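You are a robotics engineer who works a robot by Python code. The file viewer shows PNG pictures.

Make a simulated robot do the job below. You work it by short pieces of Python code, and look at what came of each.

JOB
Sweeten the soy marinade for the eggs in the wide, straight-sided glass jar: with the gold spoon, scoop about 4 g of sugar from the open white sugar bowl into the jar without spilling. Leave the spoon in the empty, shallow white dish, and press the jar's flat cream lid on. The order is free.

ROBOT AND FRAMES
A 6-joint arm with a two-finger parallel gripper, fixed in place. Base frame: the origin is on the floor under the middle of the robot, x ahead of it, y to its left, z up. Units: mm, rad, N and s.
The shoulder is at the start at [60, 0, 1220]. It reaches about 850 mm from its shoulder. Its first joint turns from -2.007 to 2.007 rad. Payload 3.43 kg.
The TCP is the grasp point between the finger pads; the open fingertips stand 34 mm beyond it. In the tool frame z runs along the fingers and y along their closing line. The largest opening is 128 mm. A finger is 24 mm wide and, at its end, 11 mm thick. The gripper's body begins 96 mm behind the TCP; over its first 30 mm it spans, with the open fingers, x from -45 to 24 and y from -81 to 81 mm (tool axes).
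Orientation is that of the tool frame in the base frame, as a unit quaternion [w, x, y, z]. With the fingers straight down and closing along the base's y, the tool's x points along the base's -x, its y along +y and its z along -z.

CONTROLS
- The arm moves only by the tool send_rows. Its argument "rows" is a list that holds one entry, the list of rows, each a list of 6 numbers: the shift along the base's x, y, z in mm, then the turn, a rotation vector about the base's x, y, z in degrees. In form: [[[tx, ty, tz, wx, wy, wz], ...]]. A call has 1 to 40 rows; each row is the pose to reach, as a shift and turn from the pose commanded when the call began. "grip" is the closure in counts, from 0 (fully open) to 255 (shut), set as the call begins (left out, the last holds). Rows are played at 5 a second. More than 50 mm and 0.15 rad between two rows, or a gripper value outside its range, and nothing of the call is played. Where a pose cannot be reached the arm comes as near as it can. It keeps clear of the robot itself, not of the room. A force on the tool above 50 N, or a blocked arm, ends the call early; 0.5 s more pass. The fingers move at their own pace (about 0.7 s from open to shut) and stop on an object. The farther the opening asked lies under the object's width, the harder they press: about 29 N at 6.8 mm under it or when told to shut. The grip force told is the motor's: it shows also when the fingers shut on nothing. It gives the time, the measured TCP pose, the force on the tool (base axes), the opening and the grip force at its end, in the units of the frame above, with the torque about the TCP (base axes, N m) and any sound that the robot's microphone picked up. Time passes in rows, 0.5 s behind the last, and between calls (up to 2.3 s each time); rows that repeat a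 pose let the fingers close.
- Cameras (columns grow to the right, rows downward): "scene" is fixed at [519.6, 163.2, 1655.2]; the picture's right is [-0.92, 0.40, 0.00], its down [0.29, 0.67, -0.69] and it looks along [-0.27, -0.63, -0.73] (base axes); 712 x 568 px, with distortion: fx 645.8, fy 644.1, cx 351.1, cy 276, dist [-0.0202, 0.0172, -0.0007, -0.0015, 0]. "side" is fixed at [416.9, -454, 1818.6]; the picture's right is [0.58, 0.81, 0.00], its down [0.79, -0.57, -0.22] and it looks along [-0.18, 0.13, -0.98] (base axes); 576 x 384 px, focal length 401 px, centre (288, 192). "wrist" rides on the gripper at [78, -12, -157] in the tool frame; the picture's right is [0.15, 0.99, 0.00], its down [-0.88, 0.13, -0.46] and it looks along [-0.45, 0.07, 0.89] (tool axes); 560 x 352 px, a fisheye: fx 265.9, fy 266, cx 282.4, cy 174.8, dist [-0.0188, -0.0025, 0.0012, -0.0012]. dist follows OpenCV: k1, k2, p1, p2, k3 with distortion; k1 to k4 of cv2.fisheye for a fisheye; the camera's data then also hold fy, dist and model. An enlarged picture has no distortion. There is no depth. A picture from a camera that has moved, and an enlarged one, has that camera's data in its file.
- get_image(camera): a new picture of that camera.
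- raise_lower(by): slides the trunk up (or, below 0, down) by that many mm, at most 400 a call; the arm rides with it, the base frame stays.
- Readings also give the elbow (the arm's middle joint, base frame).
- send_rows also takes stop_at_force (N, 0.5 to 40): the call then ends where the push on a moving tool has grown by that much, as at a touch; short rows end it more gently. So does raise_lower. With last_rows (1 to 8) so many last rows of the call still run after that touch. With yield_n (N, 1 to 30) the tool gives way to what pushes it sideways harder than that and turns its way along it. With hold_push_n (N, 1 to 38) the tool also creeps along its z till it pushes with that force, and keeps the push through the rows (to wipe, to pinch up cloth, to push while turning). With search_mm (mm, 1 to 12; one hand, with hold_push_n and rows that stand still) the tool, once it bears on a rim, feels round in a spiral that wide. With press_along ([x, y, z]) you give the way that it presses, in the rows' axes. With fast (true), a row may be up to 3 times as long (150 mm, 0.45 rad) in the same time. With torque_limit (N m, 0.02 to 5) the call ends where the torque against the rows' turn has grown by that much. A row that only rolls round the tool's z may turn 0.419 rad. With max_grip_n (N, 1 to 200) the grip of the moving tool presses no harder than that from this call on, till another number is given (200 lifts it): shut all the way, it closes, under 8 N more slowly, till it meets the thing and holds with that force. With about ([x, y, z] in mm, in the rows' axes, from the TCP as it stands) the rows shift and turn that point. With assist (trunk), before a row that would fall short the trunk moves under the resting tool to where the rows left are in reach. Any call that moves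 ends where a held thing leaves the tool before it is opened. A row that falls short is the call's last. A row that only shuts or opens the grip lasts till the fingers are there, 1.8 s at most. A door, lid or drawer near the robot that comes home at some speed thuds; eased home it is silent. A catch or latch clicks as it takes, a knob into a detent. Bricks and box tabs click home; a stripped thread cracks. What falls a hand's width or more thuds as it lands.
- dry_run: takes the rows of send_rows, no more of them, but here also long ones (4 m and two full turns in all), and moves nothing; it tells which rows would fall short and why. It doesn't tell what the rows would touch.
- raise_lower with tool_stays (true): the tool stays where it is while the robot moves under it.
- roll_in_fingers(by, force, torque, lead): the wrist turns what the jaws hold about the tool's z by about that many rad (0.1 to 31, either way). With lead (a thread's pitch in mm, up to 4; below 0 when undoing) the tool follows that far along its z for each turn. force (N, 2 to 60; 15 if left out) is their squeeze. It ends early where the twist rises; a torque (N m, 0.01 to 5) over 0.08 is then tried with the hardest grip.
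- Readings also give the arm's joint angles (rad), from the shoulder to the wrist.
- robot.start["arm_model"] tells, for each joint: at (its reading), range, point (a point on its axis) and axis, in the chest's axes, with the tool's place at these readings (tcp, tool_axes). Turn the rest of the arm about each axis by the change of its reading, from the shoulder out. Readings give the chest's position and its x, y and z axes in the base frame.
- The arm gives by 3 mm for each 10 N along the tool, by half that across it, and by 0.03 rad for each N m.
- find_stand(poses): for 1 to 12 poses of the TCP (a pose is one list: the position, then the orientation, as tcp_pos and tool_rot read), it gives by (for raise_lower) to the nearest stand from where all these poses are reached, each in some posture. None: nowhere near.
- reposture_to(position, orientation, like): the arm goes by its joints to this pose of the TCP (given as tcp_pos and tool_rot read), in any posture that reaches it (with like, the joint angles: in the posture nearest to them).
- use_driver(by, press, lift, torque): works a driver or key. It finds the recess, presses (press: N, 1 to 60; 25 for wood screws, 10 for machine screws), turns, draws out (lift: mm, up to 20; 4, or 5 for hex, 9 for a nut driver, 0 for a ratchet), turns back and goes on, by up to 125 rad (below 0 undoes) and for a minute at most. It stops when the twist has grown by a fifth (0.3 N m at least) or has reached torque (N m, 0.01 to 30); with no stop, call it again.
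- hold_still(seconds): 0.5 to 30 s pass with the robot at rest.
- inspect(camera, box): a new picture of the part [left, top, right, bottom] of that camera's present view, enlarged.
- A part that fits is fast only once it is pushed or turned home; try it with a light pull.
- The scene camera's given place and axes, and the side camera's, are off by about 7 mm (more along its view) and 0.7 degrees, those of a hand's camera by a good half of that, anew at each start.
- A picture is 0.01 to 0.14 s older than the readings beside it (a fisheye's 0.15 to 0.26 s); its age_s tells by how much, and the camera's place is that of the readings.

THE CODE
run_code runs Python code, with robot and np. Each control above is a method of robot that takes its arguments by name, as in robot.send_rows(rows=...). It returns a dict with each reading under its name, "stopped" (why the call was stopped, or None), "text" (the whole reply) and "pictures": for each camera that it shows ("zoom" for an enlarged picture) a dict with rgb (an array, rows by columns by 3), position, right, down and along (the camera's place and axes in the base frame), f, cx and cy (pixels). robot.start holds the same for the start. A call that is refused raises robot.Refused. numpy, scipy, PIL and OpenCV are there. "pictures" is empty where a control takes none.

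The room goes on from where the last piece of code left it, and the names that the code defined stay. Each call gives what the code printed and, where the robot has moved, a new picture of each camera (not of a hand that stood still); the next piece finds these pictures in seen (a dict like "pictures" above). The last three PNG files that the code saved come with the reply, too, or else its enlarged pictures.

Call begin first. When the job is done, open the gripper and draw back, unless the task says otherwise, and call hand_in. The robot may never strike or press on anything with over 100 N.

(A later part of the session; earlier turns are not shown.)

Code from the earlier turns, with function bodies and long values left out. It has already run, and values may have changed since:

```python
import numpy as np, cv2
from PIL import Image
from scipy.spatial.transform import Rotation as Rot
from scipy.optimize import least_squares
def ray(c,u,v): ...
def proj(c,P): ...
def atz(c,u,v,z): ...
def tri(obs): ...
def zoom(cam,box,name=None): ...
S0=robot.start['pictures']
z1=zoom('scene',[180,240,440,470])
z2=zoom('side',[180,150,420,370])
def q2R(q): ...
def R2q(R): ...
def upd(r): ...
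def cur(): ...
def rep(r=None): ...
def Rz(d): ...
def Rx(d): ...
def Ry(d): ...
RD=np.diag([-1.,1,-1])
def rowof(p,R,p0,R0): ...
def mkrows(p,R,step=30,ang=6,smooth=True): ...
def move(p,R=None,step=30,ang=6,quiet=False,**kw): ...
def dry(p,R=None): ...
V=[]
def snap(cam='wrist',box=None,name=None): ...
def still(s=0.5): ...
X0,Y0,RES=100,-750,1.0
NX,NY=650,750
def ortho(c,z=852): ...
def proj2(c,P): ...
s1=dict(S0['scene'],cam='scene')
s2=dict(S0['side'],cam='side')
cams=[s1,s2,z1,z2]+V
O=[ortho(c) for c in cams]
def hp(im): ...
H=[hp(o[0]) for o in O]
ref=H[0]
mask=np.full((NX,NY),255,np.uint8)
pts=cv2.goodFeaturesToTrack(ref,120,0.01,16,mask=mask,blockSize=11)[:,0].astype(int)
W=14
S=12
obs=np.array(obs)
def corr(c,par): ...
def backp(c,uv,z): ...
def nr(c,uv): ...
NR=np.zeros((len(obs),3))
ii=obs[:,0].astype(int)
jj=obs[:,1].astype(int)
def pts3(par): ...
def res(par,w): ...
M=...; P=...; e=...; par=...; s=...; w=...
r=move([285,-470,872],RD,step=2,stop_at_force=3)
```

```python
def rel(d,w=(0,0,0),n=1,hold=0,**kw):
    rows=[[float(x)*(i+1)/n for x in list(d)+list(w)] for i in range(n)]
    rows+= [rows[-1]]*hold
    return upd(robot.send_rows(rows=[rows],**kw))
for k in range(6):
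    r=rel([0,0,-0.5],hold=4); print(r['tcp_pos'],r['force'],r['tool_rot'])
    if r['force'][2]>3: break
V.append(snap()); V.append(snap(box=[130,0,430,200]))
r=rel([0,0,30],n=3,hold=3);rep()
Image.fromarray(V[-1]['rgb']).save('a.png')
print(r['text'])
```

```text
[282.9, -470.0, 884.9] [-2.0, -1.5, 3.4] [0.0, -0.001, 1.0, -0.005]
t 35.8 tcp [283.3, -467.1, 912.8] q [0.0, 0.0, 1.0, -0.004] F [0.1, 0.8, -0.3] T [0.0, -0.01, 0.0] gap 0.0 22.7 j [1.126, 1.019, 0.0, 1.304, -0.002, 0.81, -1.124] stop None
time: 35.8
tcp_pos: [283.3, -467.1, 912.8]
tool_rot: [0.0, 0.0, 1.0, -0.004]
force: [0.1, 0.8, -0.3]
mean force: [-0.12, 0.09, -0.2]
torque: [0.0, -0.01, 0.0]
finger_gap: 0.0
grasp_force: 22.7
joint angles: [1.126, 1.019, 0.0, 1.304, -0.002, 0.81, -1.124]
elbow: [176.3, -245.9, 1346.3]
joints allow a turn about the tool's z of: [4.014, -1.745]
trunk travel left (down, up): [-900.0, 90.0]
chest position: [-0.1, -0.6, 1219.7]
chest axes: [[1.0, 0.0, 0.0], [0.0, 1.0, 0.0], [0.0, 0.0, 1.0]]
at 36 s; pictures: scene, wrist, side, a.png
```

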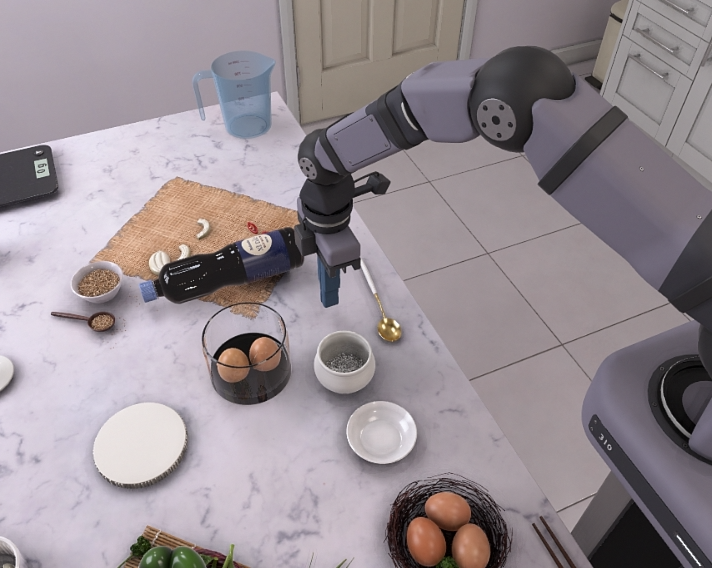

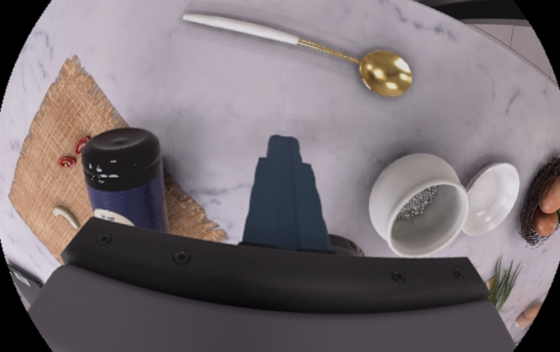

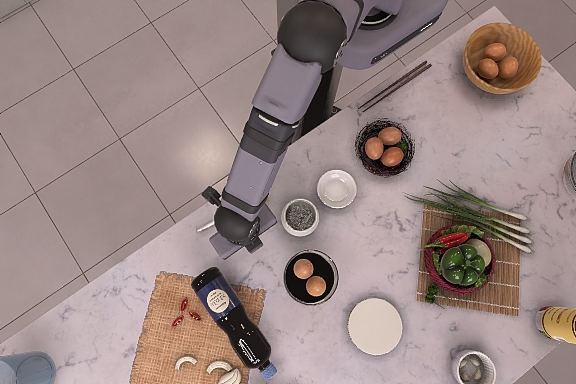

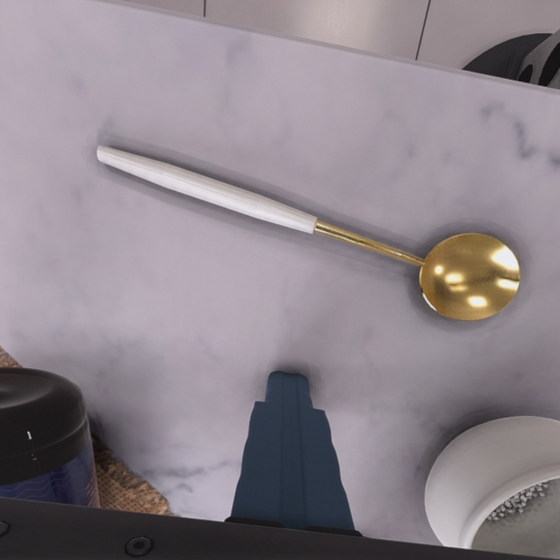

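```python
move([285,-470,1000],RD,grip=0,quiet=True)
move([120,-450,1100],RD,quiet=True); still(0.5)
F=[]
for b in ([180,240,440,470],[60,300,300,500],[280,350,520,550],[260,160,460,330]): F.append(snap('scene',b))
for b in ([180,150,420,370],[270,220,450,384],[280,130,460,290]): F.append(snap('side',b))
cams=[s1,s2]+F+V
O=[ortho(c,851) for c in cams];H=[hp(o[0]) for o in O]
ref=np.median(np.stack([H[0],H[0],H[0]]),0)
pts=cv2.goodFeaturesToTrack(ref,200,0.001,14,mask=mask,blockSize=11)[:,0].astype(int)
obs=[];W=16;S=12
for j,(u,v) in enumerate(pts):
    if min(u,v)<W+S or u>NY-W-S-1 or v>NX-W-S-1: continue
    t=ref[v-W:v+W+1,u-W:u+W+1]
    for i,c in enumerate(cams):
        if not O[i][1][v-W-5:v+W+6,u-W-5:u+W+6].all(): continue
        m=cv2.matchTemplate(H[i][v-W-S:v+W+S+1,u-W-S:u+W+S+1],t,cv2.TM_CCOEFF_NORMED)
        b,a=np.unravel_index(m.argmax(),m.shape)
        if m.max()<0.72 or min(a,b)==0 or max(a,b)==2*S: continue
        da=0.5*(m[b,a-1]-m[b,a+1])/(m[b,a-1]-2*m[b,a]+m[b,a+1]);db=0.5*(m[b-1,a]-m[b+1,a])/(m[b-1,a]-2*m[b,a]+m[b+1,a])
        obs.append((i,j,*proj2(c,[X0+v+b+db-S,Y0+u+a+da-S,851])[0]))
obs=np.array(obs);ii=obs[:,0].astype(int);jj=obs[:,1].astype(int);print(len(pts),np.bincount(ii))
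NR=np.zeros((len(obs),3))
for i,c in enumerate(cams):
    if (ii==i).any(): NR[ii==i]=nr(c,obs[ii==i,2:])
def res2(par,w): return np.r_[res(par,w),(852+par[18]-850.8)/ZS]
for ZS in (10,0.1):
    w=np.ones(len(obs));par=np.zeros(19)
    for it in range(3):
        s=least_squares(res2,par,args=(w,),loss='soft_l1' if it==0 else 'linear');par=s.x
        P=pts3(par);M=np.array([np.median(P[jj==j],0) if (jj==j).any() else [0,0] for j in range(jj.max()+1)]);e=np.linalg.norm(P-M[jj],axis=1);w=(e<1.8)*1.
    print(par,w.sum(),np.sqrt((e[w>0]**2).mean()))
    for i in range(len(cams)):
        k=(ii==i)&(w>0)
        if k.any(): print(i,k.sum(),(P-M[jj])[k].mean(0),end=' | ')
    print()
    c=corr(V[-1],par); print('tip',proj2(c,[c['p']+c['R']@np.array([x,y,34]) for x,y in [(11,-9),(11,0),(11,9)]]))
PAR=par
```

```text
200 [178 121  42  48  62  11 100  53  74  44  42  40  52  45  17  55  23  80  46  64  73  62  83  86  73  55  50  31   5  18   3]
[-3.44 -0.64  1.64 -0.25  0.21 -0.12  0.61  0.86  1.37 -0.09 -0.    0.31 -0.49  0.12 11.26  0.15  0.18  0.11 -5.41] 1612.0 0.7531268900082015
0 168 [ 0.06 -0.27] | 1 115 [-0.51 -0.08] | 2 39 [-0.18  0.11] | 3 47 [-0.2   0.29] | 4 57 [-0.08  0.31] | 5 11 [-0.03  0.34] | 6 95 [ 0.06 -0.03] | 7 52 [0.25 0.09] | 8 72 [0.41 0.15] | 9 31 [-0.68 -1.26] | 10 42 [-0.41 -0.75] | 11 39 [-0.41 -0.53] | 12 52 [0.09 0.03] | 13 43 [-0.46  0.16] | 14 15 [-0.23  0.62] | 15 52 [ 0.51 -0.3 ] | 16 23 [0.3  0.47] | 17 69 [0.46 0.75] | 18 32 [0.5  1.37] | 19 61 [-0.3  -0.27] | 20 68 [0.08 0.19] | 21 50 [-0.57  0.29] | 22 76 [0.03 0.04] | 23 83 [ 0.18 -0.13] | 24 68 [ 0.47 -0.55] | 25 55 [-0.45 -0.26] | 26 48 [-0.04  0.21] | 27 26 [-0.05  0.71] | 28 4 [-0.22  0.75] | 29 17 [-0.56  0.2 ] | 30 2 [-0.22 -0.25] | 
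tip [[270.33 371.88]
 [287.14 374.24]
 [303.84 376.59]]
[-3.03 -2.31  0.82 -0.24  0.18 -0.14  0.96  0.64 -0.41 -0.08 -0.03  0.29 -0.66  1.41  8.99  0.2   0.2   0.09 -2.5 ] 1595.0 0.7774241077651489
0 168 [ 0.04 -0.27] | 1 115 [-0.54 -0.08] | 2 39 [-0.19  0.1 ] | 3 47 [-0.22  0.27] | 4 58 [-0.12  0.3 ] | 5 11 [-0.08  0.33] | 6 95 [ 0.04 -0.04] | 7 52 [0.25 0.08] | 8 72 [0.4  0.14] | 9 23 [-0.93 -1.24] | 10 41 [-0.72 -0.73] | 11 37 [-0.64 -0.43] | 12 52 [-0.15  0.08] | 13 43 [-0.84  0.11] | 14 15 [-0.59  0.59] | 15 51 [ 0.51 -0.46] | 16 23 [0.25 0.24] | 17 70 [0.47 0.64] | 18 35 [0.54 1.22] | 19 61 [-0.25 -0.3 ] | 20 68 [0.13 0.15] | 21 44 [-0.55  0.55] | 22 76 [-0.04  0.38] | 23 82 [ 0.05 -0.33] | 24 69 [ 0.36 -0.77] | 25 54 [ 0.15 -0.19] | 26 47 [0.57 0.27] | 27 25 [-0.23  0.56] | 28 3 [-0.06  0.63] | 29 17 [-0.75  0.07] | 30 2 [-0.44 -0.28] | 
tip [[270.72 370.43]
 [287.33 372.78]
 [303.82 375.11]]
at 39 s; pictures: scene, wrist, side, 073_zoom.png, 074_zoom.png, 075_zoom.png
```

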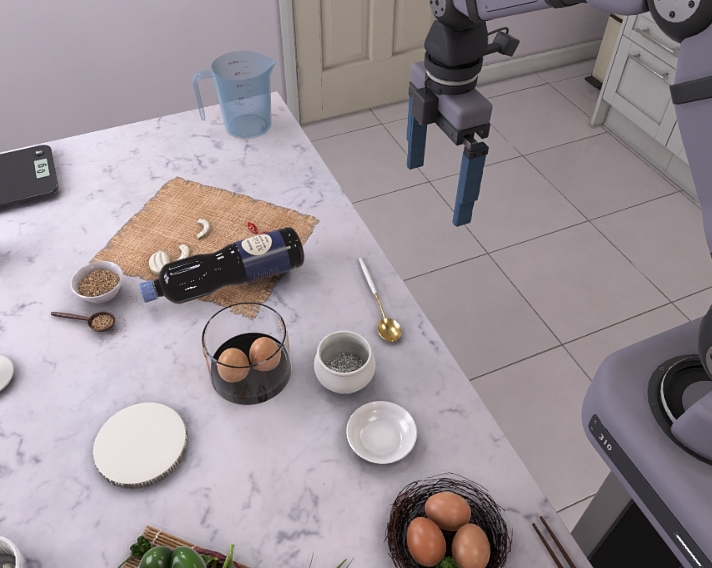

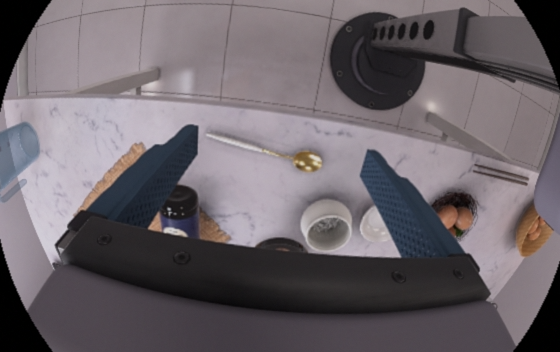

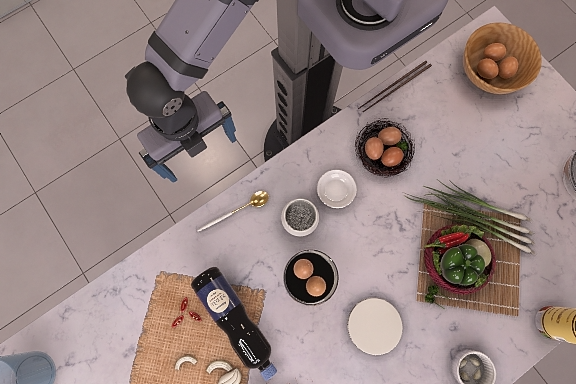

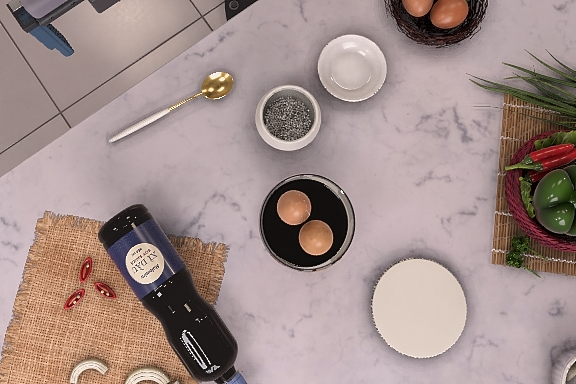

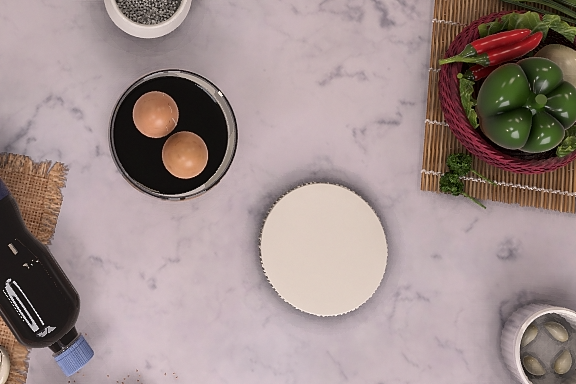

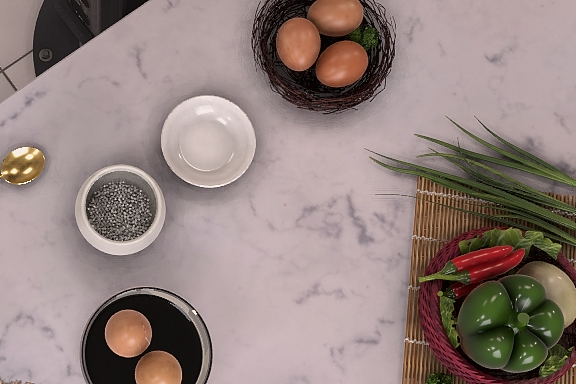

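```python
def C(c): return corr(c,PAR)
def zoomP(cam,P,half,name=None):
    base=C(snap(cam)) if cam=='wrist' else C(s1 if cam=='scene' else s2)
    u,v=proj2(base,P)[0]; d=np.linalg.norm(np.array(P)-base['position']); h=half*base['f']/d
    hh,ww=base['rgb'].shape[:2]; asp={'scene':712/568,'side':1.5,'wrist':1}[cam]
    box=[int(max(0,u-h*asp)),int(max(0,v-h)),int(min(ww,u+h*asp)),int(min(hh,v+h))]
    return C(snap(cam,box,name))
Z={}
for n,P,h in [('sug',[313,-343,885],62),('jar',[436,-406,900],85),('lid',[609,-346,860],72),('dish',[305,-229,865],60)]:
    Z[n]=[zoomP('scene',P,h),zoomP('side',P,h)]
def circ(p,n=120):
    a=np.linspace(0,2*np.pi,n,endpoint=False);return np.stack([p[0]+p[3]*np.cos(a),p[1]+p[3]*np.sin(a),np.full(n,p[2])],1)
def draw(c,curves,col=(255,0,0)):
    im=c['rgb'].copy()
    for cu in curves:
        for u,v in proj2(c,cu):
            if abs(u)<5000 and abs(v)<5000: cv2.circle(im,(int(round(u)),int(round(v))),1,col,-1)
    return im
def tile(ims,name,cols=2):
    h=max(i.shape[0] for i in ims);w=max(i.shape[1] for i in ims);rows=(len(ims)+cols-1)//cols
    T=np.zeros((h*rows,w*cols,3),np.uint8)
    for k,i in enumerate(ims): T[k//cols*h:k//cols*h+i.shape[0],k%cols*w:k%cols*w+i.shape[1]]=i
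    Image.fromarray(T).save(name)
tile([c['rgb'] for c in Z['sug']+Z['jar']],'a.png');tile([c['rgb'] for c in Z['lid']+Z['dish']],'b.png')
```

```text
at 39 s; pictures: a.png, b.png
```

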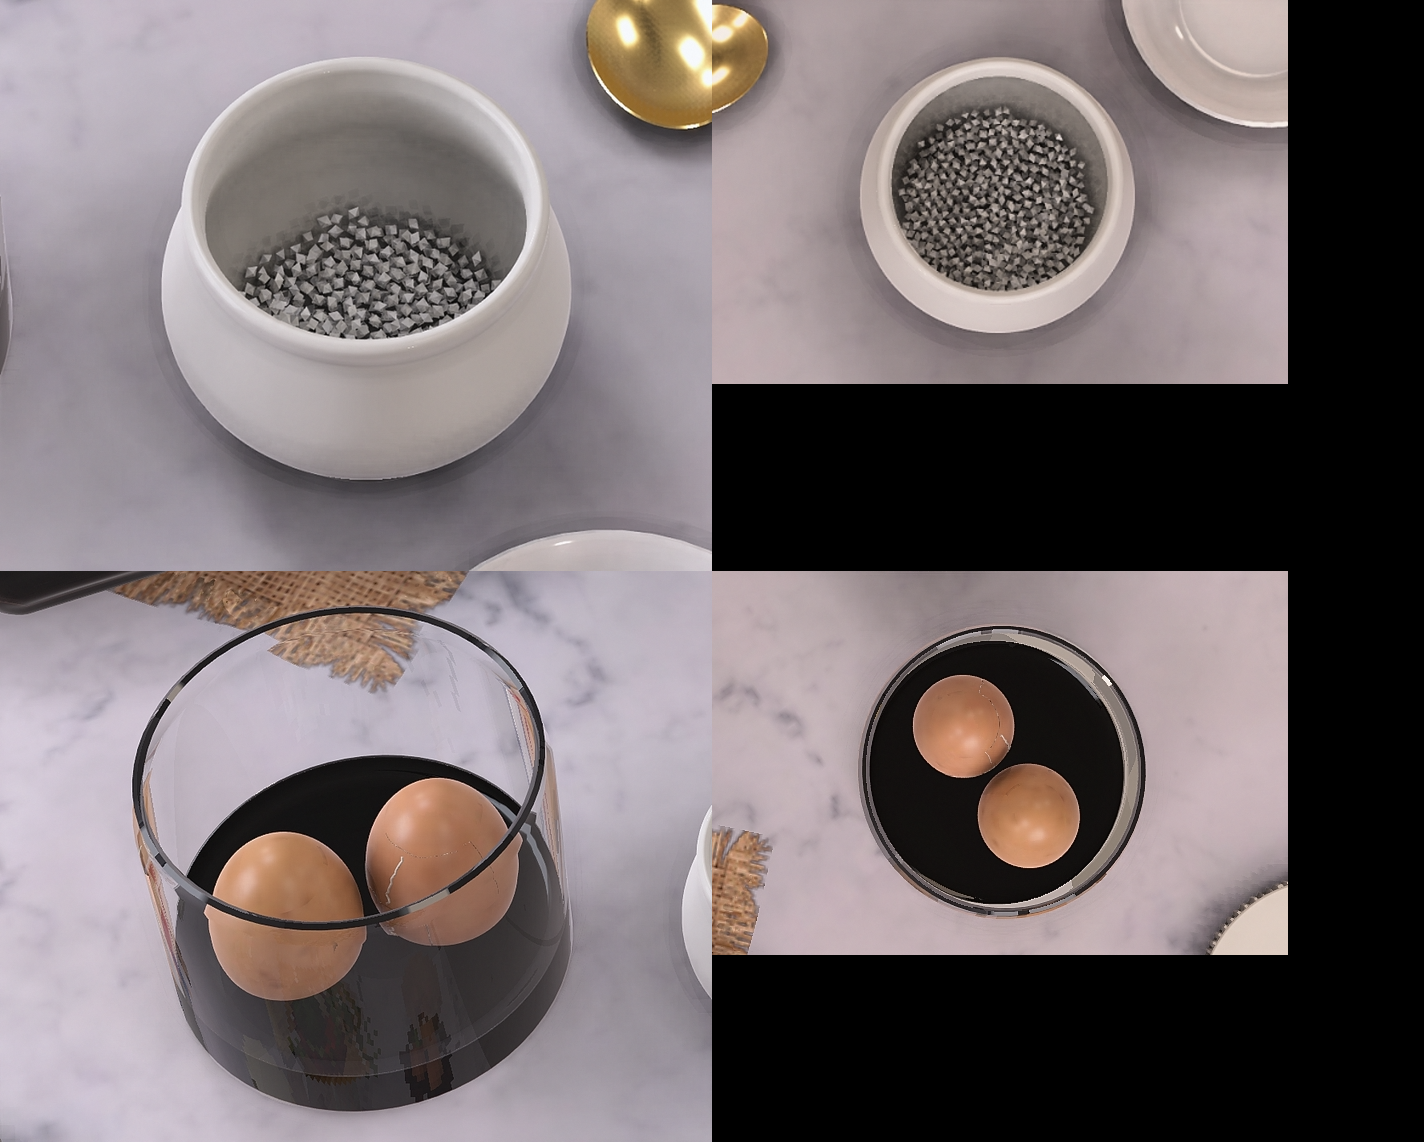

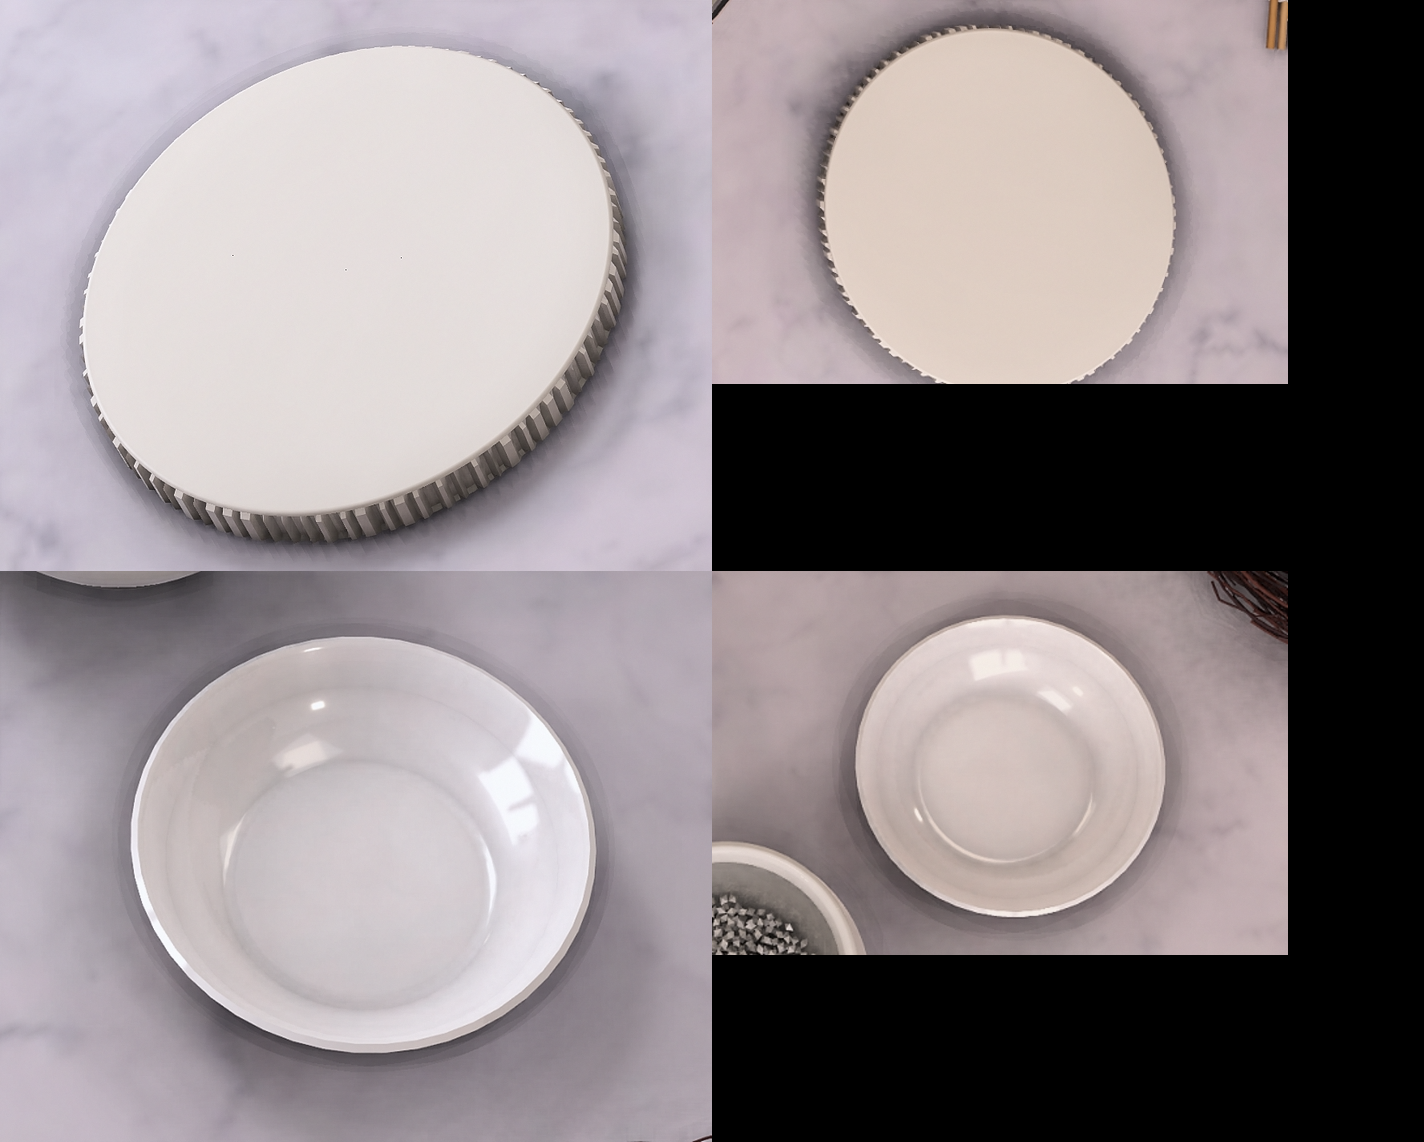

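```python
def fitc(views,p0):
    def f(p):
        return np.concatenate([np.linalg.norm(backp(c,pts,p[2])[:,:2]-p[:2],axis=1)-p[3] for c,pts in views])
    s=least_squares(f,np.array(p0,float));return s.x,np.abs(s.fun).max()
def off(pts,dx,dy): return [(u-dx,v-dy) for u,v in pts]
G={}
G['sug_out']=fitc([(Z['sug'][0],[(366,57),(182,205),(550,205),(250,93),(482,93)]),(Z['sug'][1],off([(1000,58),(878,182),(1122,182),(1000,306)],712,0))],[313,-343,913,40])
G['sug_in']=fitc([(Z['sug'][0],[(205,220),(527,220),(366,339),(260,309),(472,309)]),(Z['sug'][1],off([(1000,76),(892,182),(1108,182),(1000,291)],712,0))],[313,-343,913,34])
G['sug_belly']=fitc([(Z['sug'][0],[(162,290),(571,290)]),(Z['sug'][1],off([(860,197),(1135,197),(998,333)],712,0))],[313,-343,880,44])
G['sug_level']=fitc([(Z['sug'][0],[(354,212),(412,224),(322,219),(486,260),(252,271),(290,242),(452,238)]),(Z['sug'][1],off([(1003,110),(974,114),(1040,120),(1059,136),(1080,165),(1090,208),(905,185),(934,135)],712,0))],[313,-343,875,34])
G['jar']=fitc([(Z['jar'][0],off([(355,606),(133,790),(546,745),(320,929)],0,571)),(Z['jar'][1],off([(1003,626),(862,770),(1146,772),(1003,916)],712,571))],[436,-406,945,58])
G['lid']=fitc([(Z['lid'][0],[(400,45),(84,330),(613,220),(285,516),(200,113),(500,440)]),(Z['lid'][1],off([(990,28),(824,195),(1173,215),(880,344),(1120,350)],712,0))],[609,-346,865,60])
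G['dish']=fitc([(Z['dish'][0],off([(360,636),(131,845),(596,845),(365,1052)],0,571)),(Z['dish'][1],off([(1010,616),(856,766),(1165,766),(1010,917)],712,571))],[305,-229,873,48])
G['dishb']=fitc([(Z['dish'][0],off([(358,762),(224,880),(494,880),(360,1006)],0,571)),(Z['dish'][1],off([(1005,690),(918,776),(1093,776),(1005,862)],712,571))],[305,-229,855,28])
for k,v in G.items(): print(k,v)
tile([draw(c,[circ(G[k][0]) for k in ('sug_out','sug_in','sug_level','sug_belly')]) for c in Z['sug']]+[draw(c,[circ(G['jar'][0]),circ([*G['jar'][0][:2],850,G['jar'][0][3]])]) for c in Z['jar']],'a.png')
tile([draw(C(V[i]),[circ(G[k][0],50) for k in ('sug_out','sug_level','jar','lid','dish')]) for i in (9,11,13,15,17,3)],'b.png',3)
```

```text
sug_out (array([ 311.24, -343.96,  913.21,   38.89]), np.float64(1.2780156989288898))
sug_in (array([ 311.31, -344.06,  911.56,   34.01]), np.float64(1.172527685257215))
sug_belly (array([ 311.01, -343.03,  875.92,   44.94]), np.float64(0.1965085881343711))
sug_level (array([ 310.76, -343.14,  869.42,   29.67]), np.float64(1.8381325037668894))
jar (array([ 435.82, -407.58,  944.37,   58.17]), np.float64(0.8732258319673107))
lid (array([ 610.24, -350.34,  862.2 ,   61.53]), np.float64(1.1570613964281193))
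dish (array([ 305.34, -229.35,  873.52,   47.74]), np.float64(0.7841486416546175))
dishb (array([ 305.48, -228.67,  856.29,   27.89]), np.float64(0.6282856518409652))
at 39 s; pictures: a.png, b.png
```

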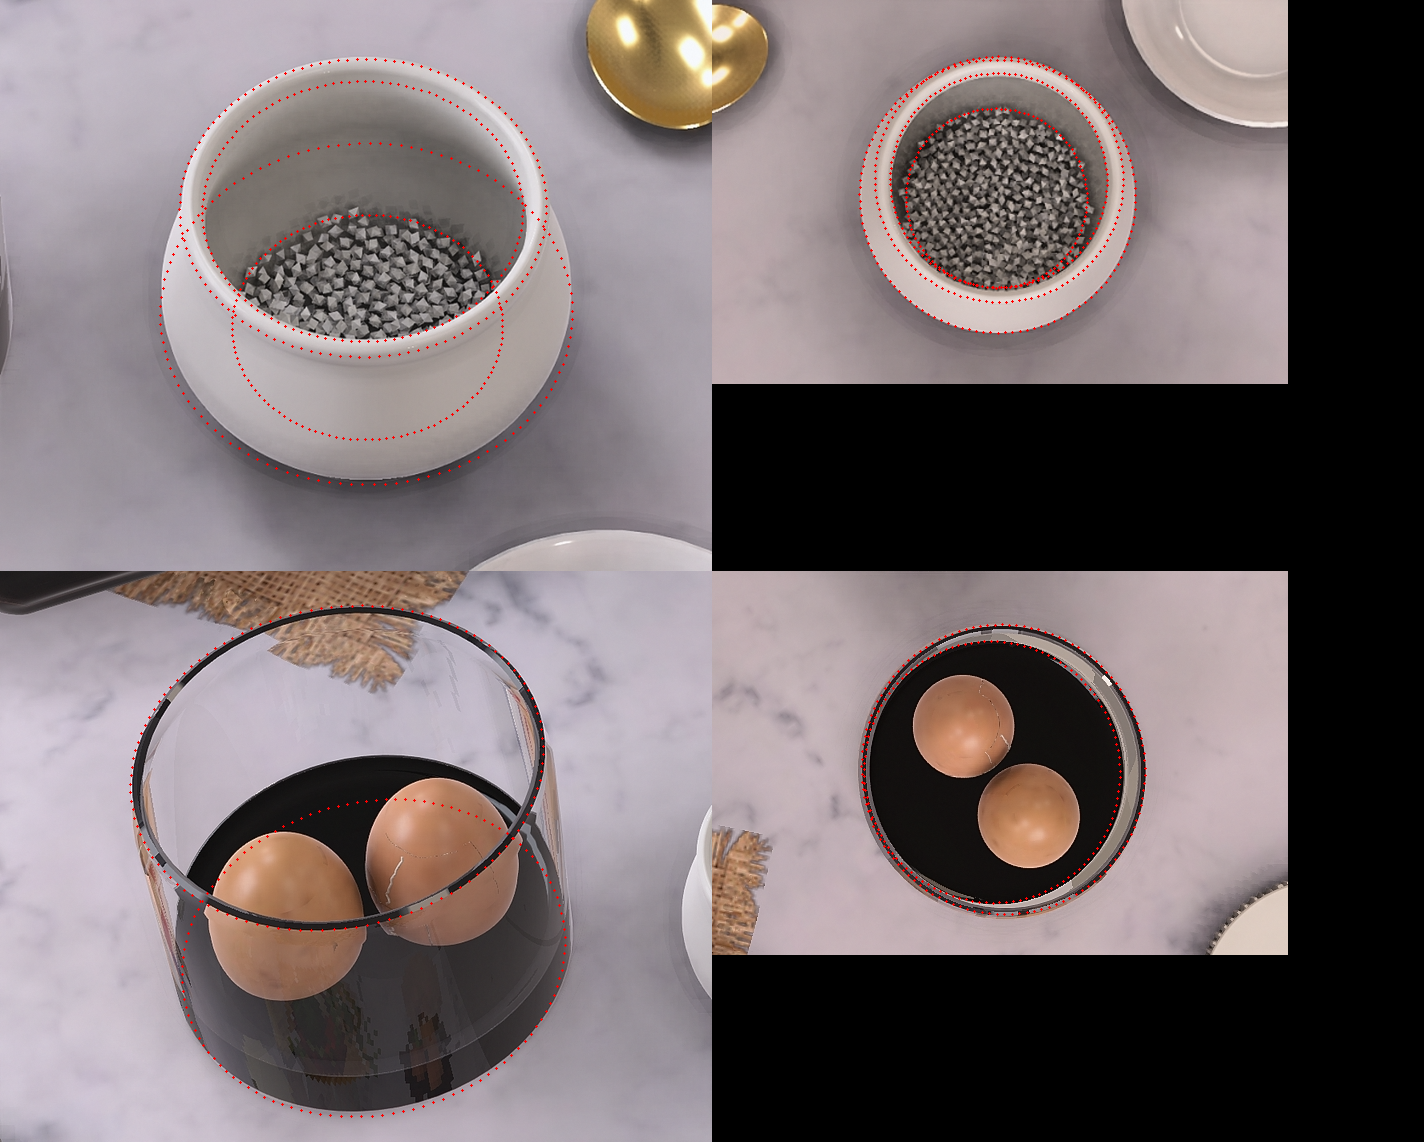

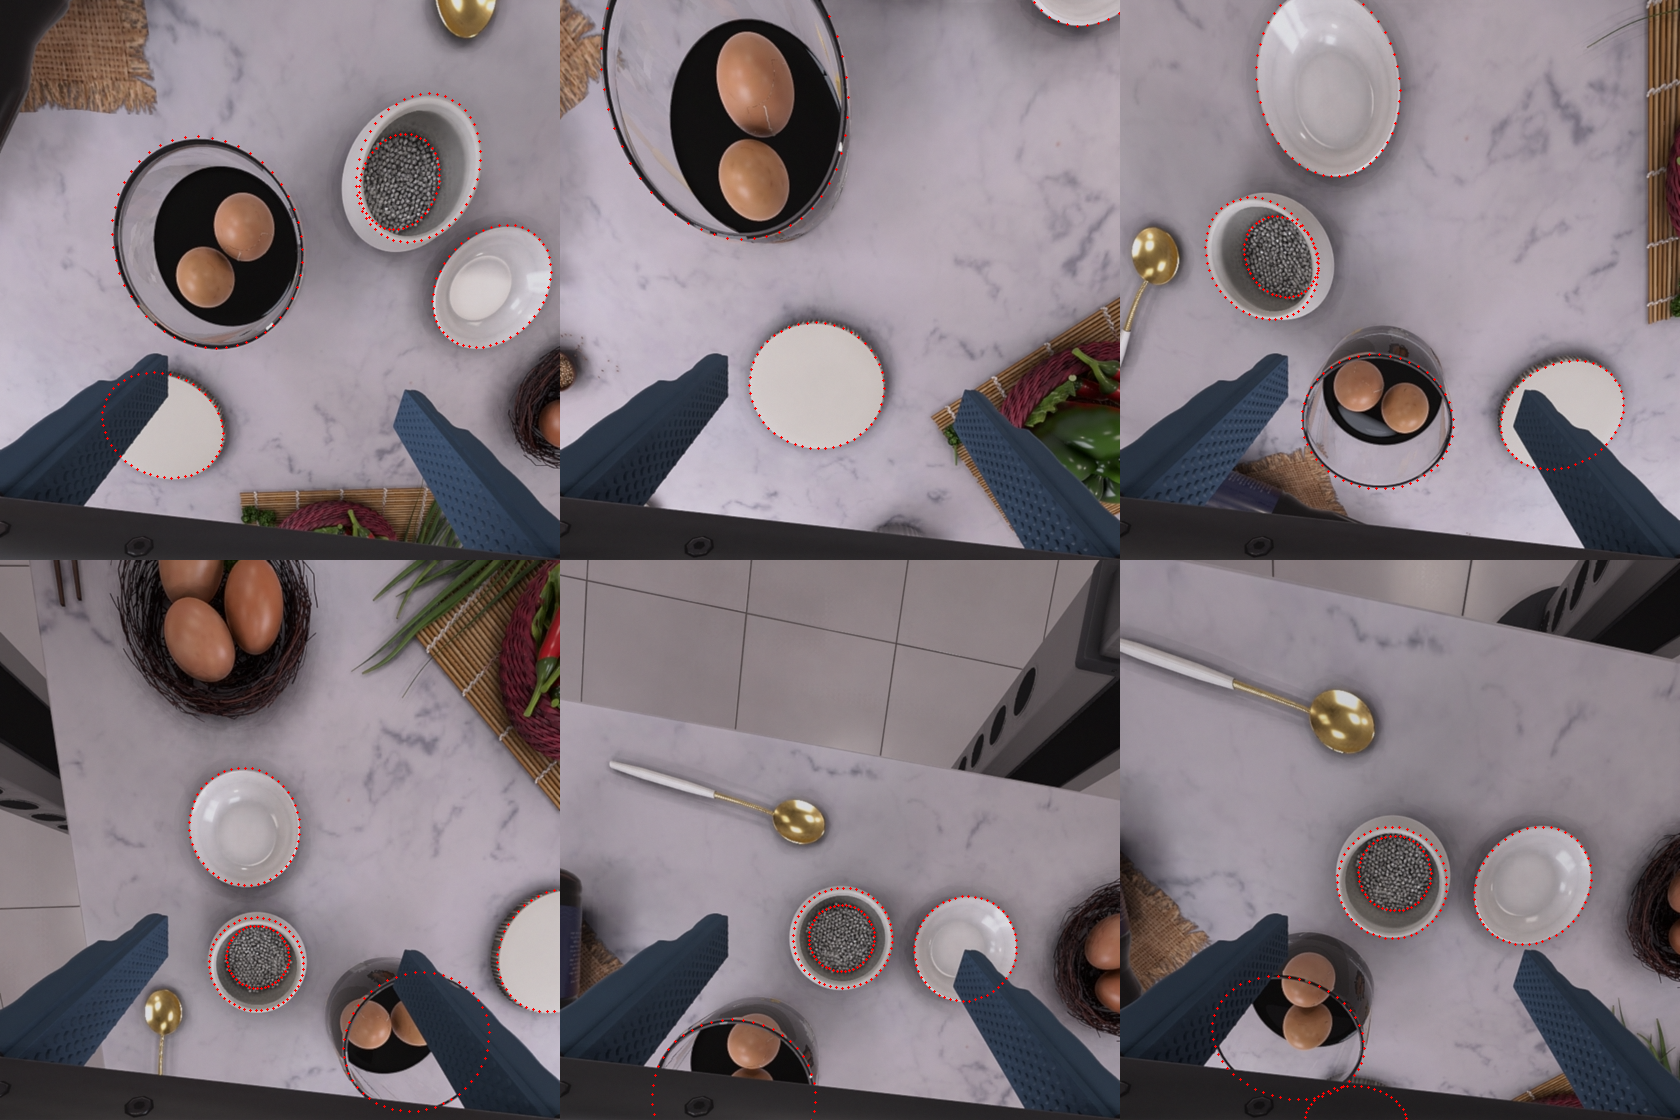

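```python
import time
SB=np.array([311.2,-343.7,0])
move([260,-470,1000],RD,quiet=True)
SP=[];SG=[]
move([215,-470,940],Ry(-25)@RD,quiet=True);still(0.6);rep()
SP.append(zoomP('wrist',[202,-465,858],105)); SP.append(zoomP('wrist',[213,-405,858],45))
move([260,-470,1000],RD,quiet=True)
move([345,-332,985],Ry(8)@RD,quiet=True);still(0.6);rep()
SG.append(zoomP('wrist',[311,-344,870],45))
SP.append(zoomP('wrist',[202,-465,858],105))
move([315,-332,965],Ry(20)@RD,quiet=True);still(0.6);rep()
SG.append(zoomP('wrist',[311,-344,870],45))
tile([c['rgb'] for c in SP+SG],'a.png',3)
```

```text
t 43.1 tcp [215.3, -470.8, 939.4] q [0.215, -0.001, 0.977, -0.001] F [-0.3, -1.0, 0.7] T [0.04, -0.01, 0.0] gap 127.5 0.0 j [1.464, 0.894, 0.0, 1.559, 0.656, 0.752, -1.969] stop None
t 46.7 tcp [344.6, -331.1, 985.4] q [-0.067, 0.001, 0.998, -0.002] F [1.2, -1.1, -0.8] T [0.0, 0.01, 0.02] gap 127.5 0.0 j [0.806, 0.705, 0.0, 1.651, -0.129, 0.878, -0.719] stop None
t 48.2 tcp [315.0, -332.4, 963.7] q [-0.174, 0.0, 0.985, 0.0] F [0.4, -0.2, -0.7] T [0.01, -0.01, -0.01] gap 127.5 0.0 j [0.775, 0.824, 0.0, 1.559, -0.283, 1.031, -0.593] stop None
at 48 s; pictures: scene, wrist, side, a.png
```

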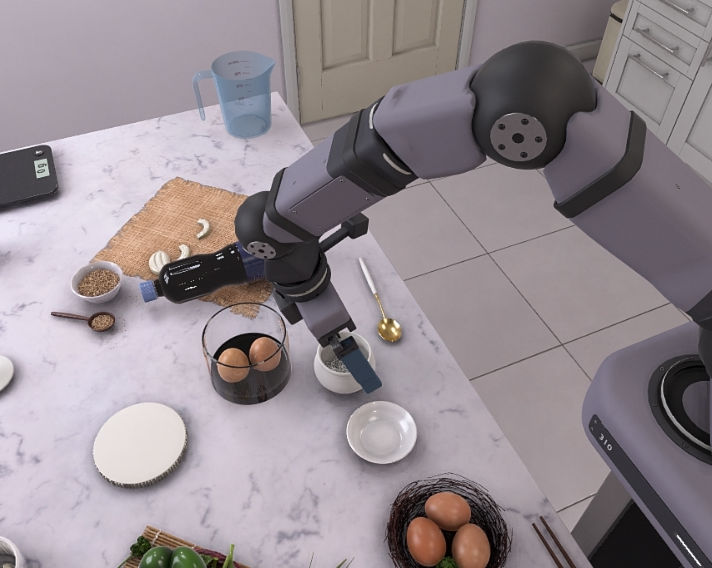

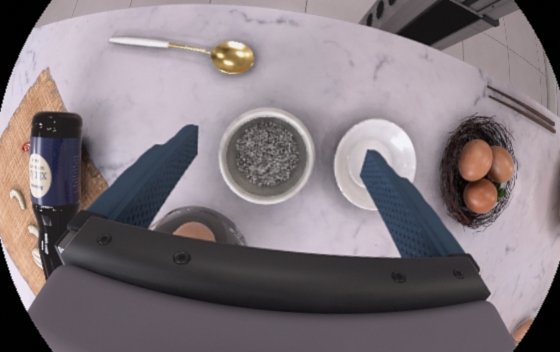

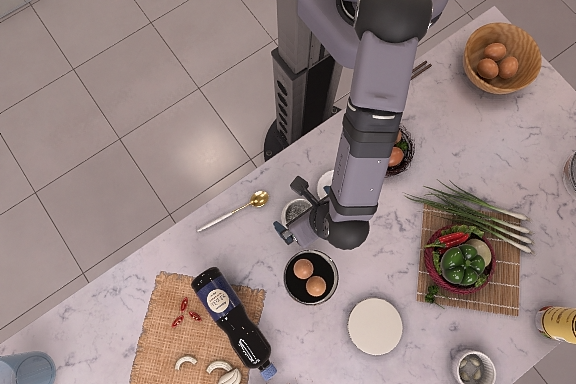

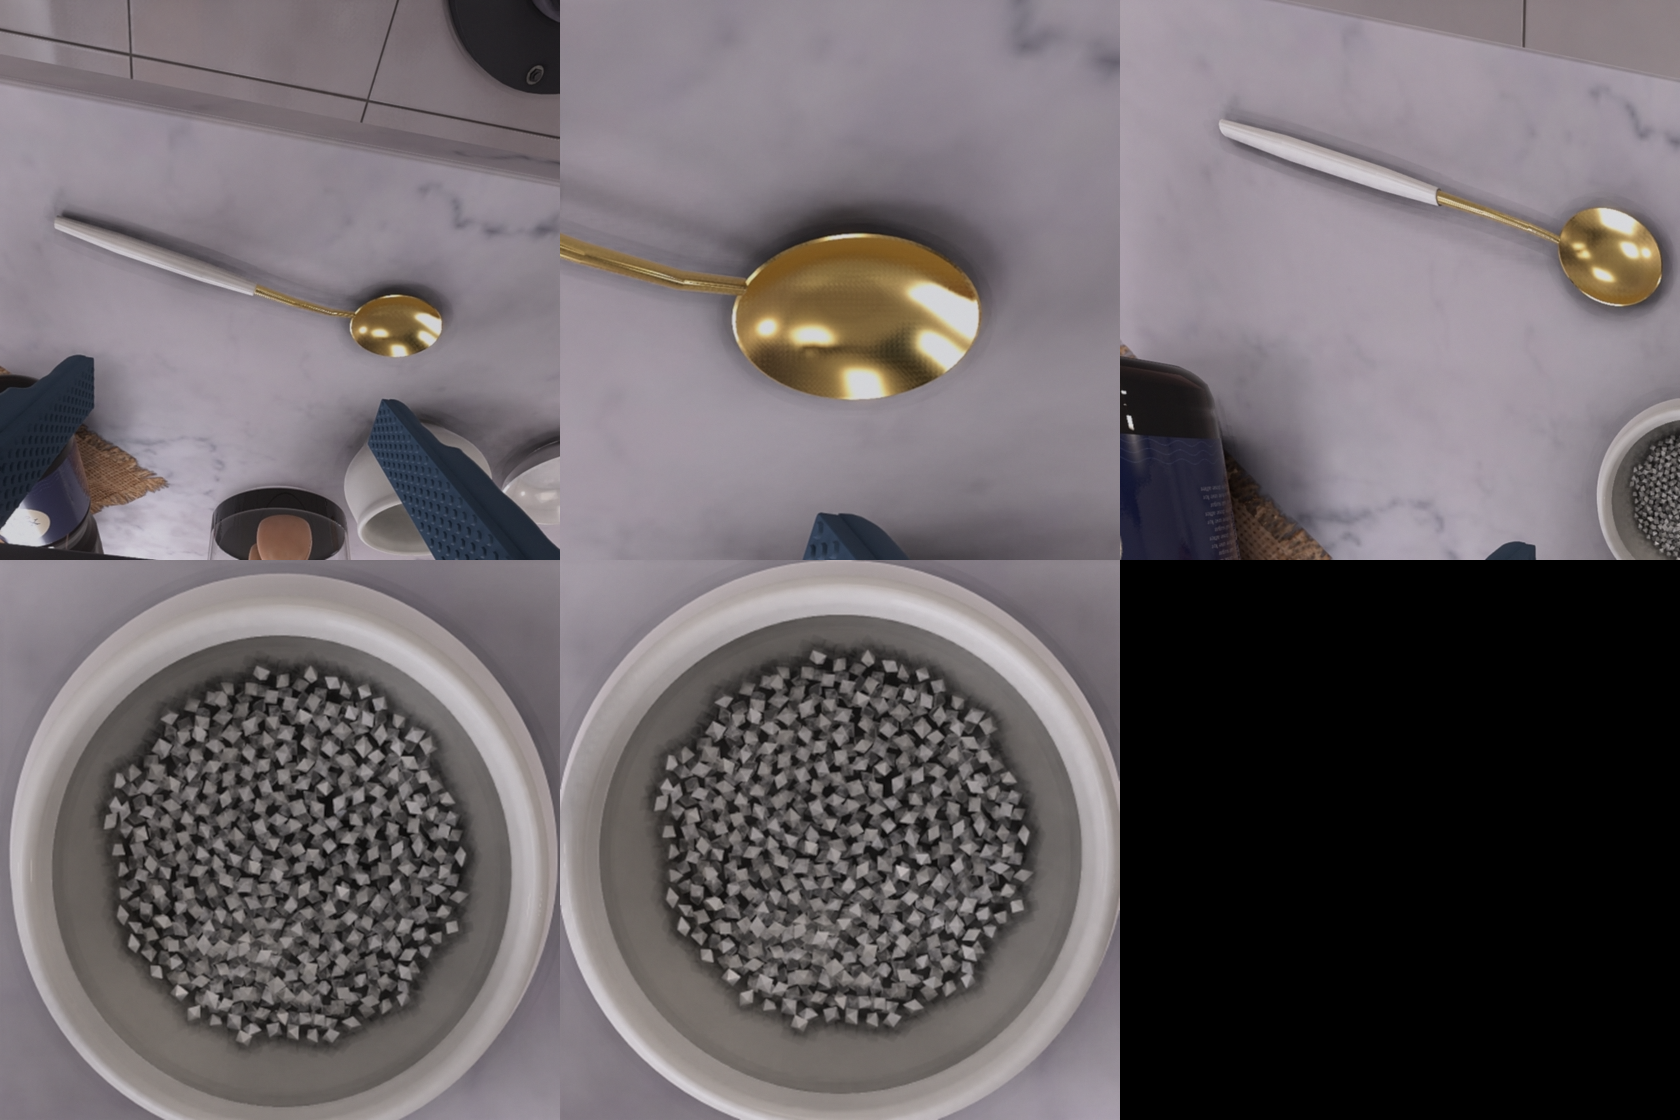

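```python
move([300,-380,1030],RD,quiet=True)
dry([215,-470,1000],Ry(-60)@RD)
move([215,-470,1000],Ry(-60)@RD)
dry([215,-460,910],Ry(-70)@Rz(0)@RD)
move([215,-460,910],Ry(-70)@RD,step=15);still(0.6);rep()
SP.append(zoomP('wrist',[202,-465,858],105)); SP.append(zoomP('wrist',[213,-405,858],45));SP.append(zoomP('wrist',[197,-510,858],55)); SG.append(zoomP('wrist',[311,-344,880],60))
tile([c['rgb'] for c in SP[-3:]+SG[-1:]],'a.png',2)
```

```text
every row is in reach
t 52.1 tcp [212.2, -469.2, 998.0] q [0.5, 0.0, 0.866, 0.0] F [0.7, -0.2, 0.3] T [-0.02, -0.02, -0.01] gap 127.5 0.0 j [1.709, 1.002, 0.0, 1.522, 1.148, 1.227, -2.487] stop None
every row is in reach
t 53.7 tcp [215.1, -460.0, 910.0] q [0.575, -0.002, 0.818, 0.0] F [1.1, -0.1, -0.4] T [-0.01, 0.02, 0.03] gap 127.5 0.0 j [1.744, 1.354, 0.0, 1.318, 1.258, 1.339, -2.667] stop None
t 54.3 tcp [215.2, -460.0, 909.8] q [0.573, -0.001, 0.819, -0.001] F [-0.1, -0.1, 0.4] T [0.02, 0.02, 0.02] gap 127.5 0.0 j [1.742, 1.353, 0.0, 1.319, 1.26, 1.335, -2.669] stop None
at 54 s; pictures: scene, wrist, side, a.png
```

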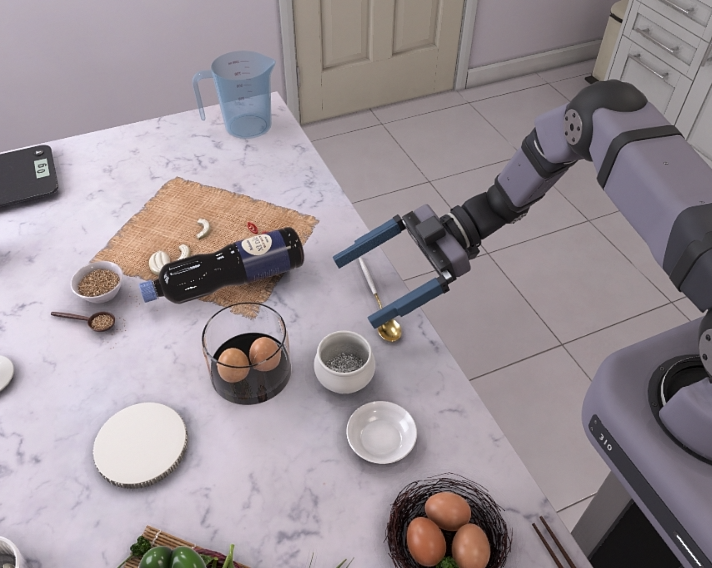

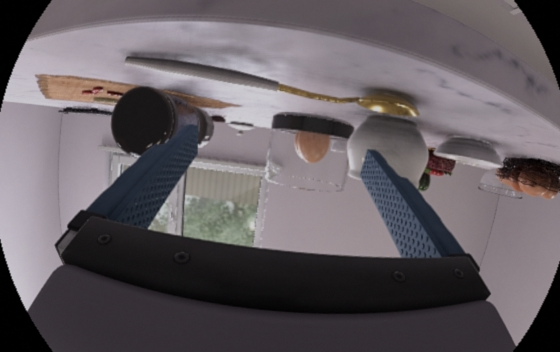

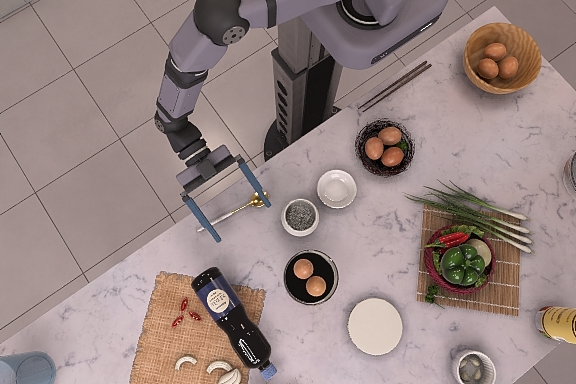

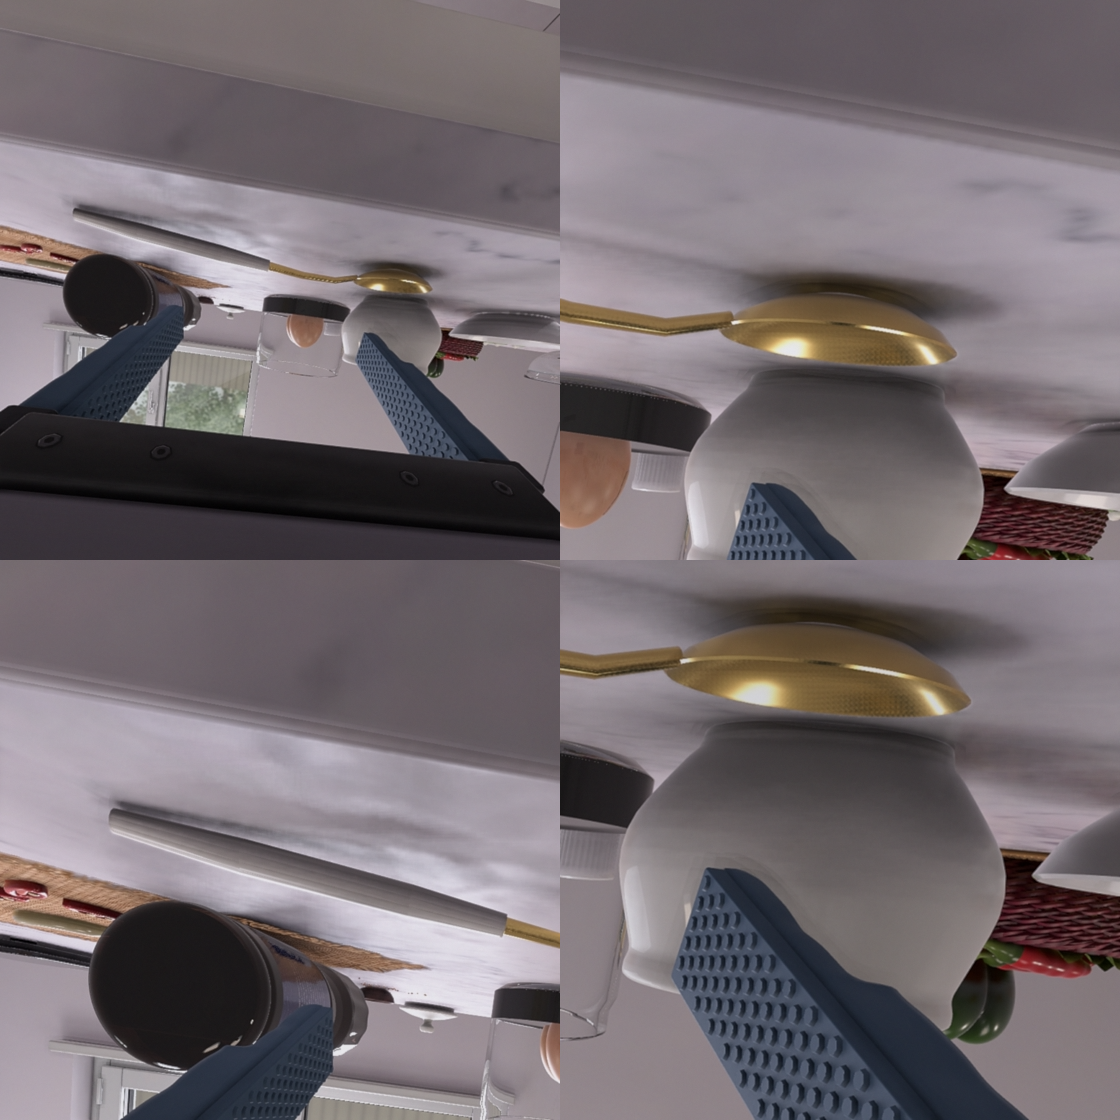

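```python
def rect(c,o,a,b,ra,rb,s=6,grid=10):
    o,a,b=[np.array(x,float) for x in (o,a,b)]
    A=np.arange(ra[0],ra[1],1/s);B=np.arange(rb[1],rb[0],-1/s)
    AA,BB=np.meshgrid(A,B);P=o+AA.reshape(-1,1)*a+BB.reshape(-1,1)*b
    uv=proj2(c,P).reshape(len(B),len(A),2).astype(np.float32)
    im=cv2.remap(c['rgb'],uv[...,0],uv[...,1],cv2.INTER_CUBIC)
    if grid:
        for x in range(int(np.ceil(ra[0]/grid))*grid,int(ra[1]),grid):
            for y in range(int(np.ceil(rb[0]/grid))*grid,int(rb[1]),grid):
                cv2.drawMarker(im,(int((x-ra[0])*s),int((rb[1]-y)*s)),(255,0,0),cv2.MARKER_CROSS,5)
            cv2.putText(im,str(x),(int((x-ra[0])*s)-8,10),0,0.35,(0,255,0))
        for y in range(int(np.ceil(rb[0]/grid))*grid,int(rb[1]),grid): cv2.putText(im,str(y),(0,int((rb[1]-y)*s)+4),0,0.35,(0,255,0))
    return im
lo=C(V[-1])
for n,o in [('end',[(SP[0],56,221),(SP[2],100,126),(SP[3],74,213),(lo,98,153)]),('neck',[(SP[0],255,290),(SP[2],318,197),(SP[3],269,266),(lo,315,225)]),('root',[(SP[0],352,315),(SP[2],440,239),(SP[3],358,278),(lo,423,263)])]:
    print(n,*tri(o))
pe=tri([(SP[0],56,221),(SP[2],100,126),(SP[3],74,213),(lo,98,153)])[0];pr=tri([(SP[0],352,315),(SP[2],440,239),(SP[3],358,278),(lo,423,263)])[0]
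ax=pr-pe;ax[2]=0;ax/=np.linalg.norm(ax);lat=np.cross([0,0,1],ax);print(ax,np.degrees(np.arctan2(ax[1],ax[0])))
o=np.array([pe[0],pe[1],0])
tile([rect(SP[3],o,ax,[0,0,1],(-10,200),(840,880),7),rect(SP[4],o,ax,[0,0,1],(-10,200),(840,880),7),rect(SP[5],o,ax,[0,0,1],(-10,200),(840,880),7),rect(lo,o+[0,0,859],ax,lat,(-10,200),(-25,25),7)],'a.png',1)
d=SB-SG[-1]['position'];d[2]=0;d/=np.linalg.norm(d)
Image.fromarray(rect(SG[-1],SB,np.cross(d,[0,0,1]),[0,0,1],(-60,60),(840,930),7)).save('b.png')
```

```text
end [ 189.72 -561.66  853.35] [1.0, 0.8, 0.4, 0.3]
neck [ 202.81 -469.1   860.59] [0.3, 1.0, 0.4, 0.8]
root [ 209.71 -418.09  857.78] [1.3, 0.7, 1.1, 0.4]
[0.14 0.99 0.  ] 82.07334034454766
at 54 s; pictures: a.png, b.png
```

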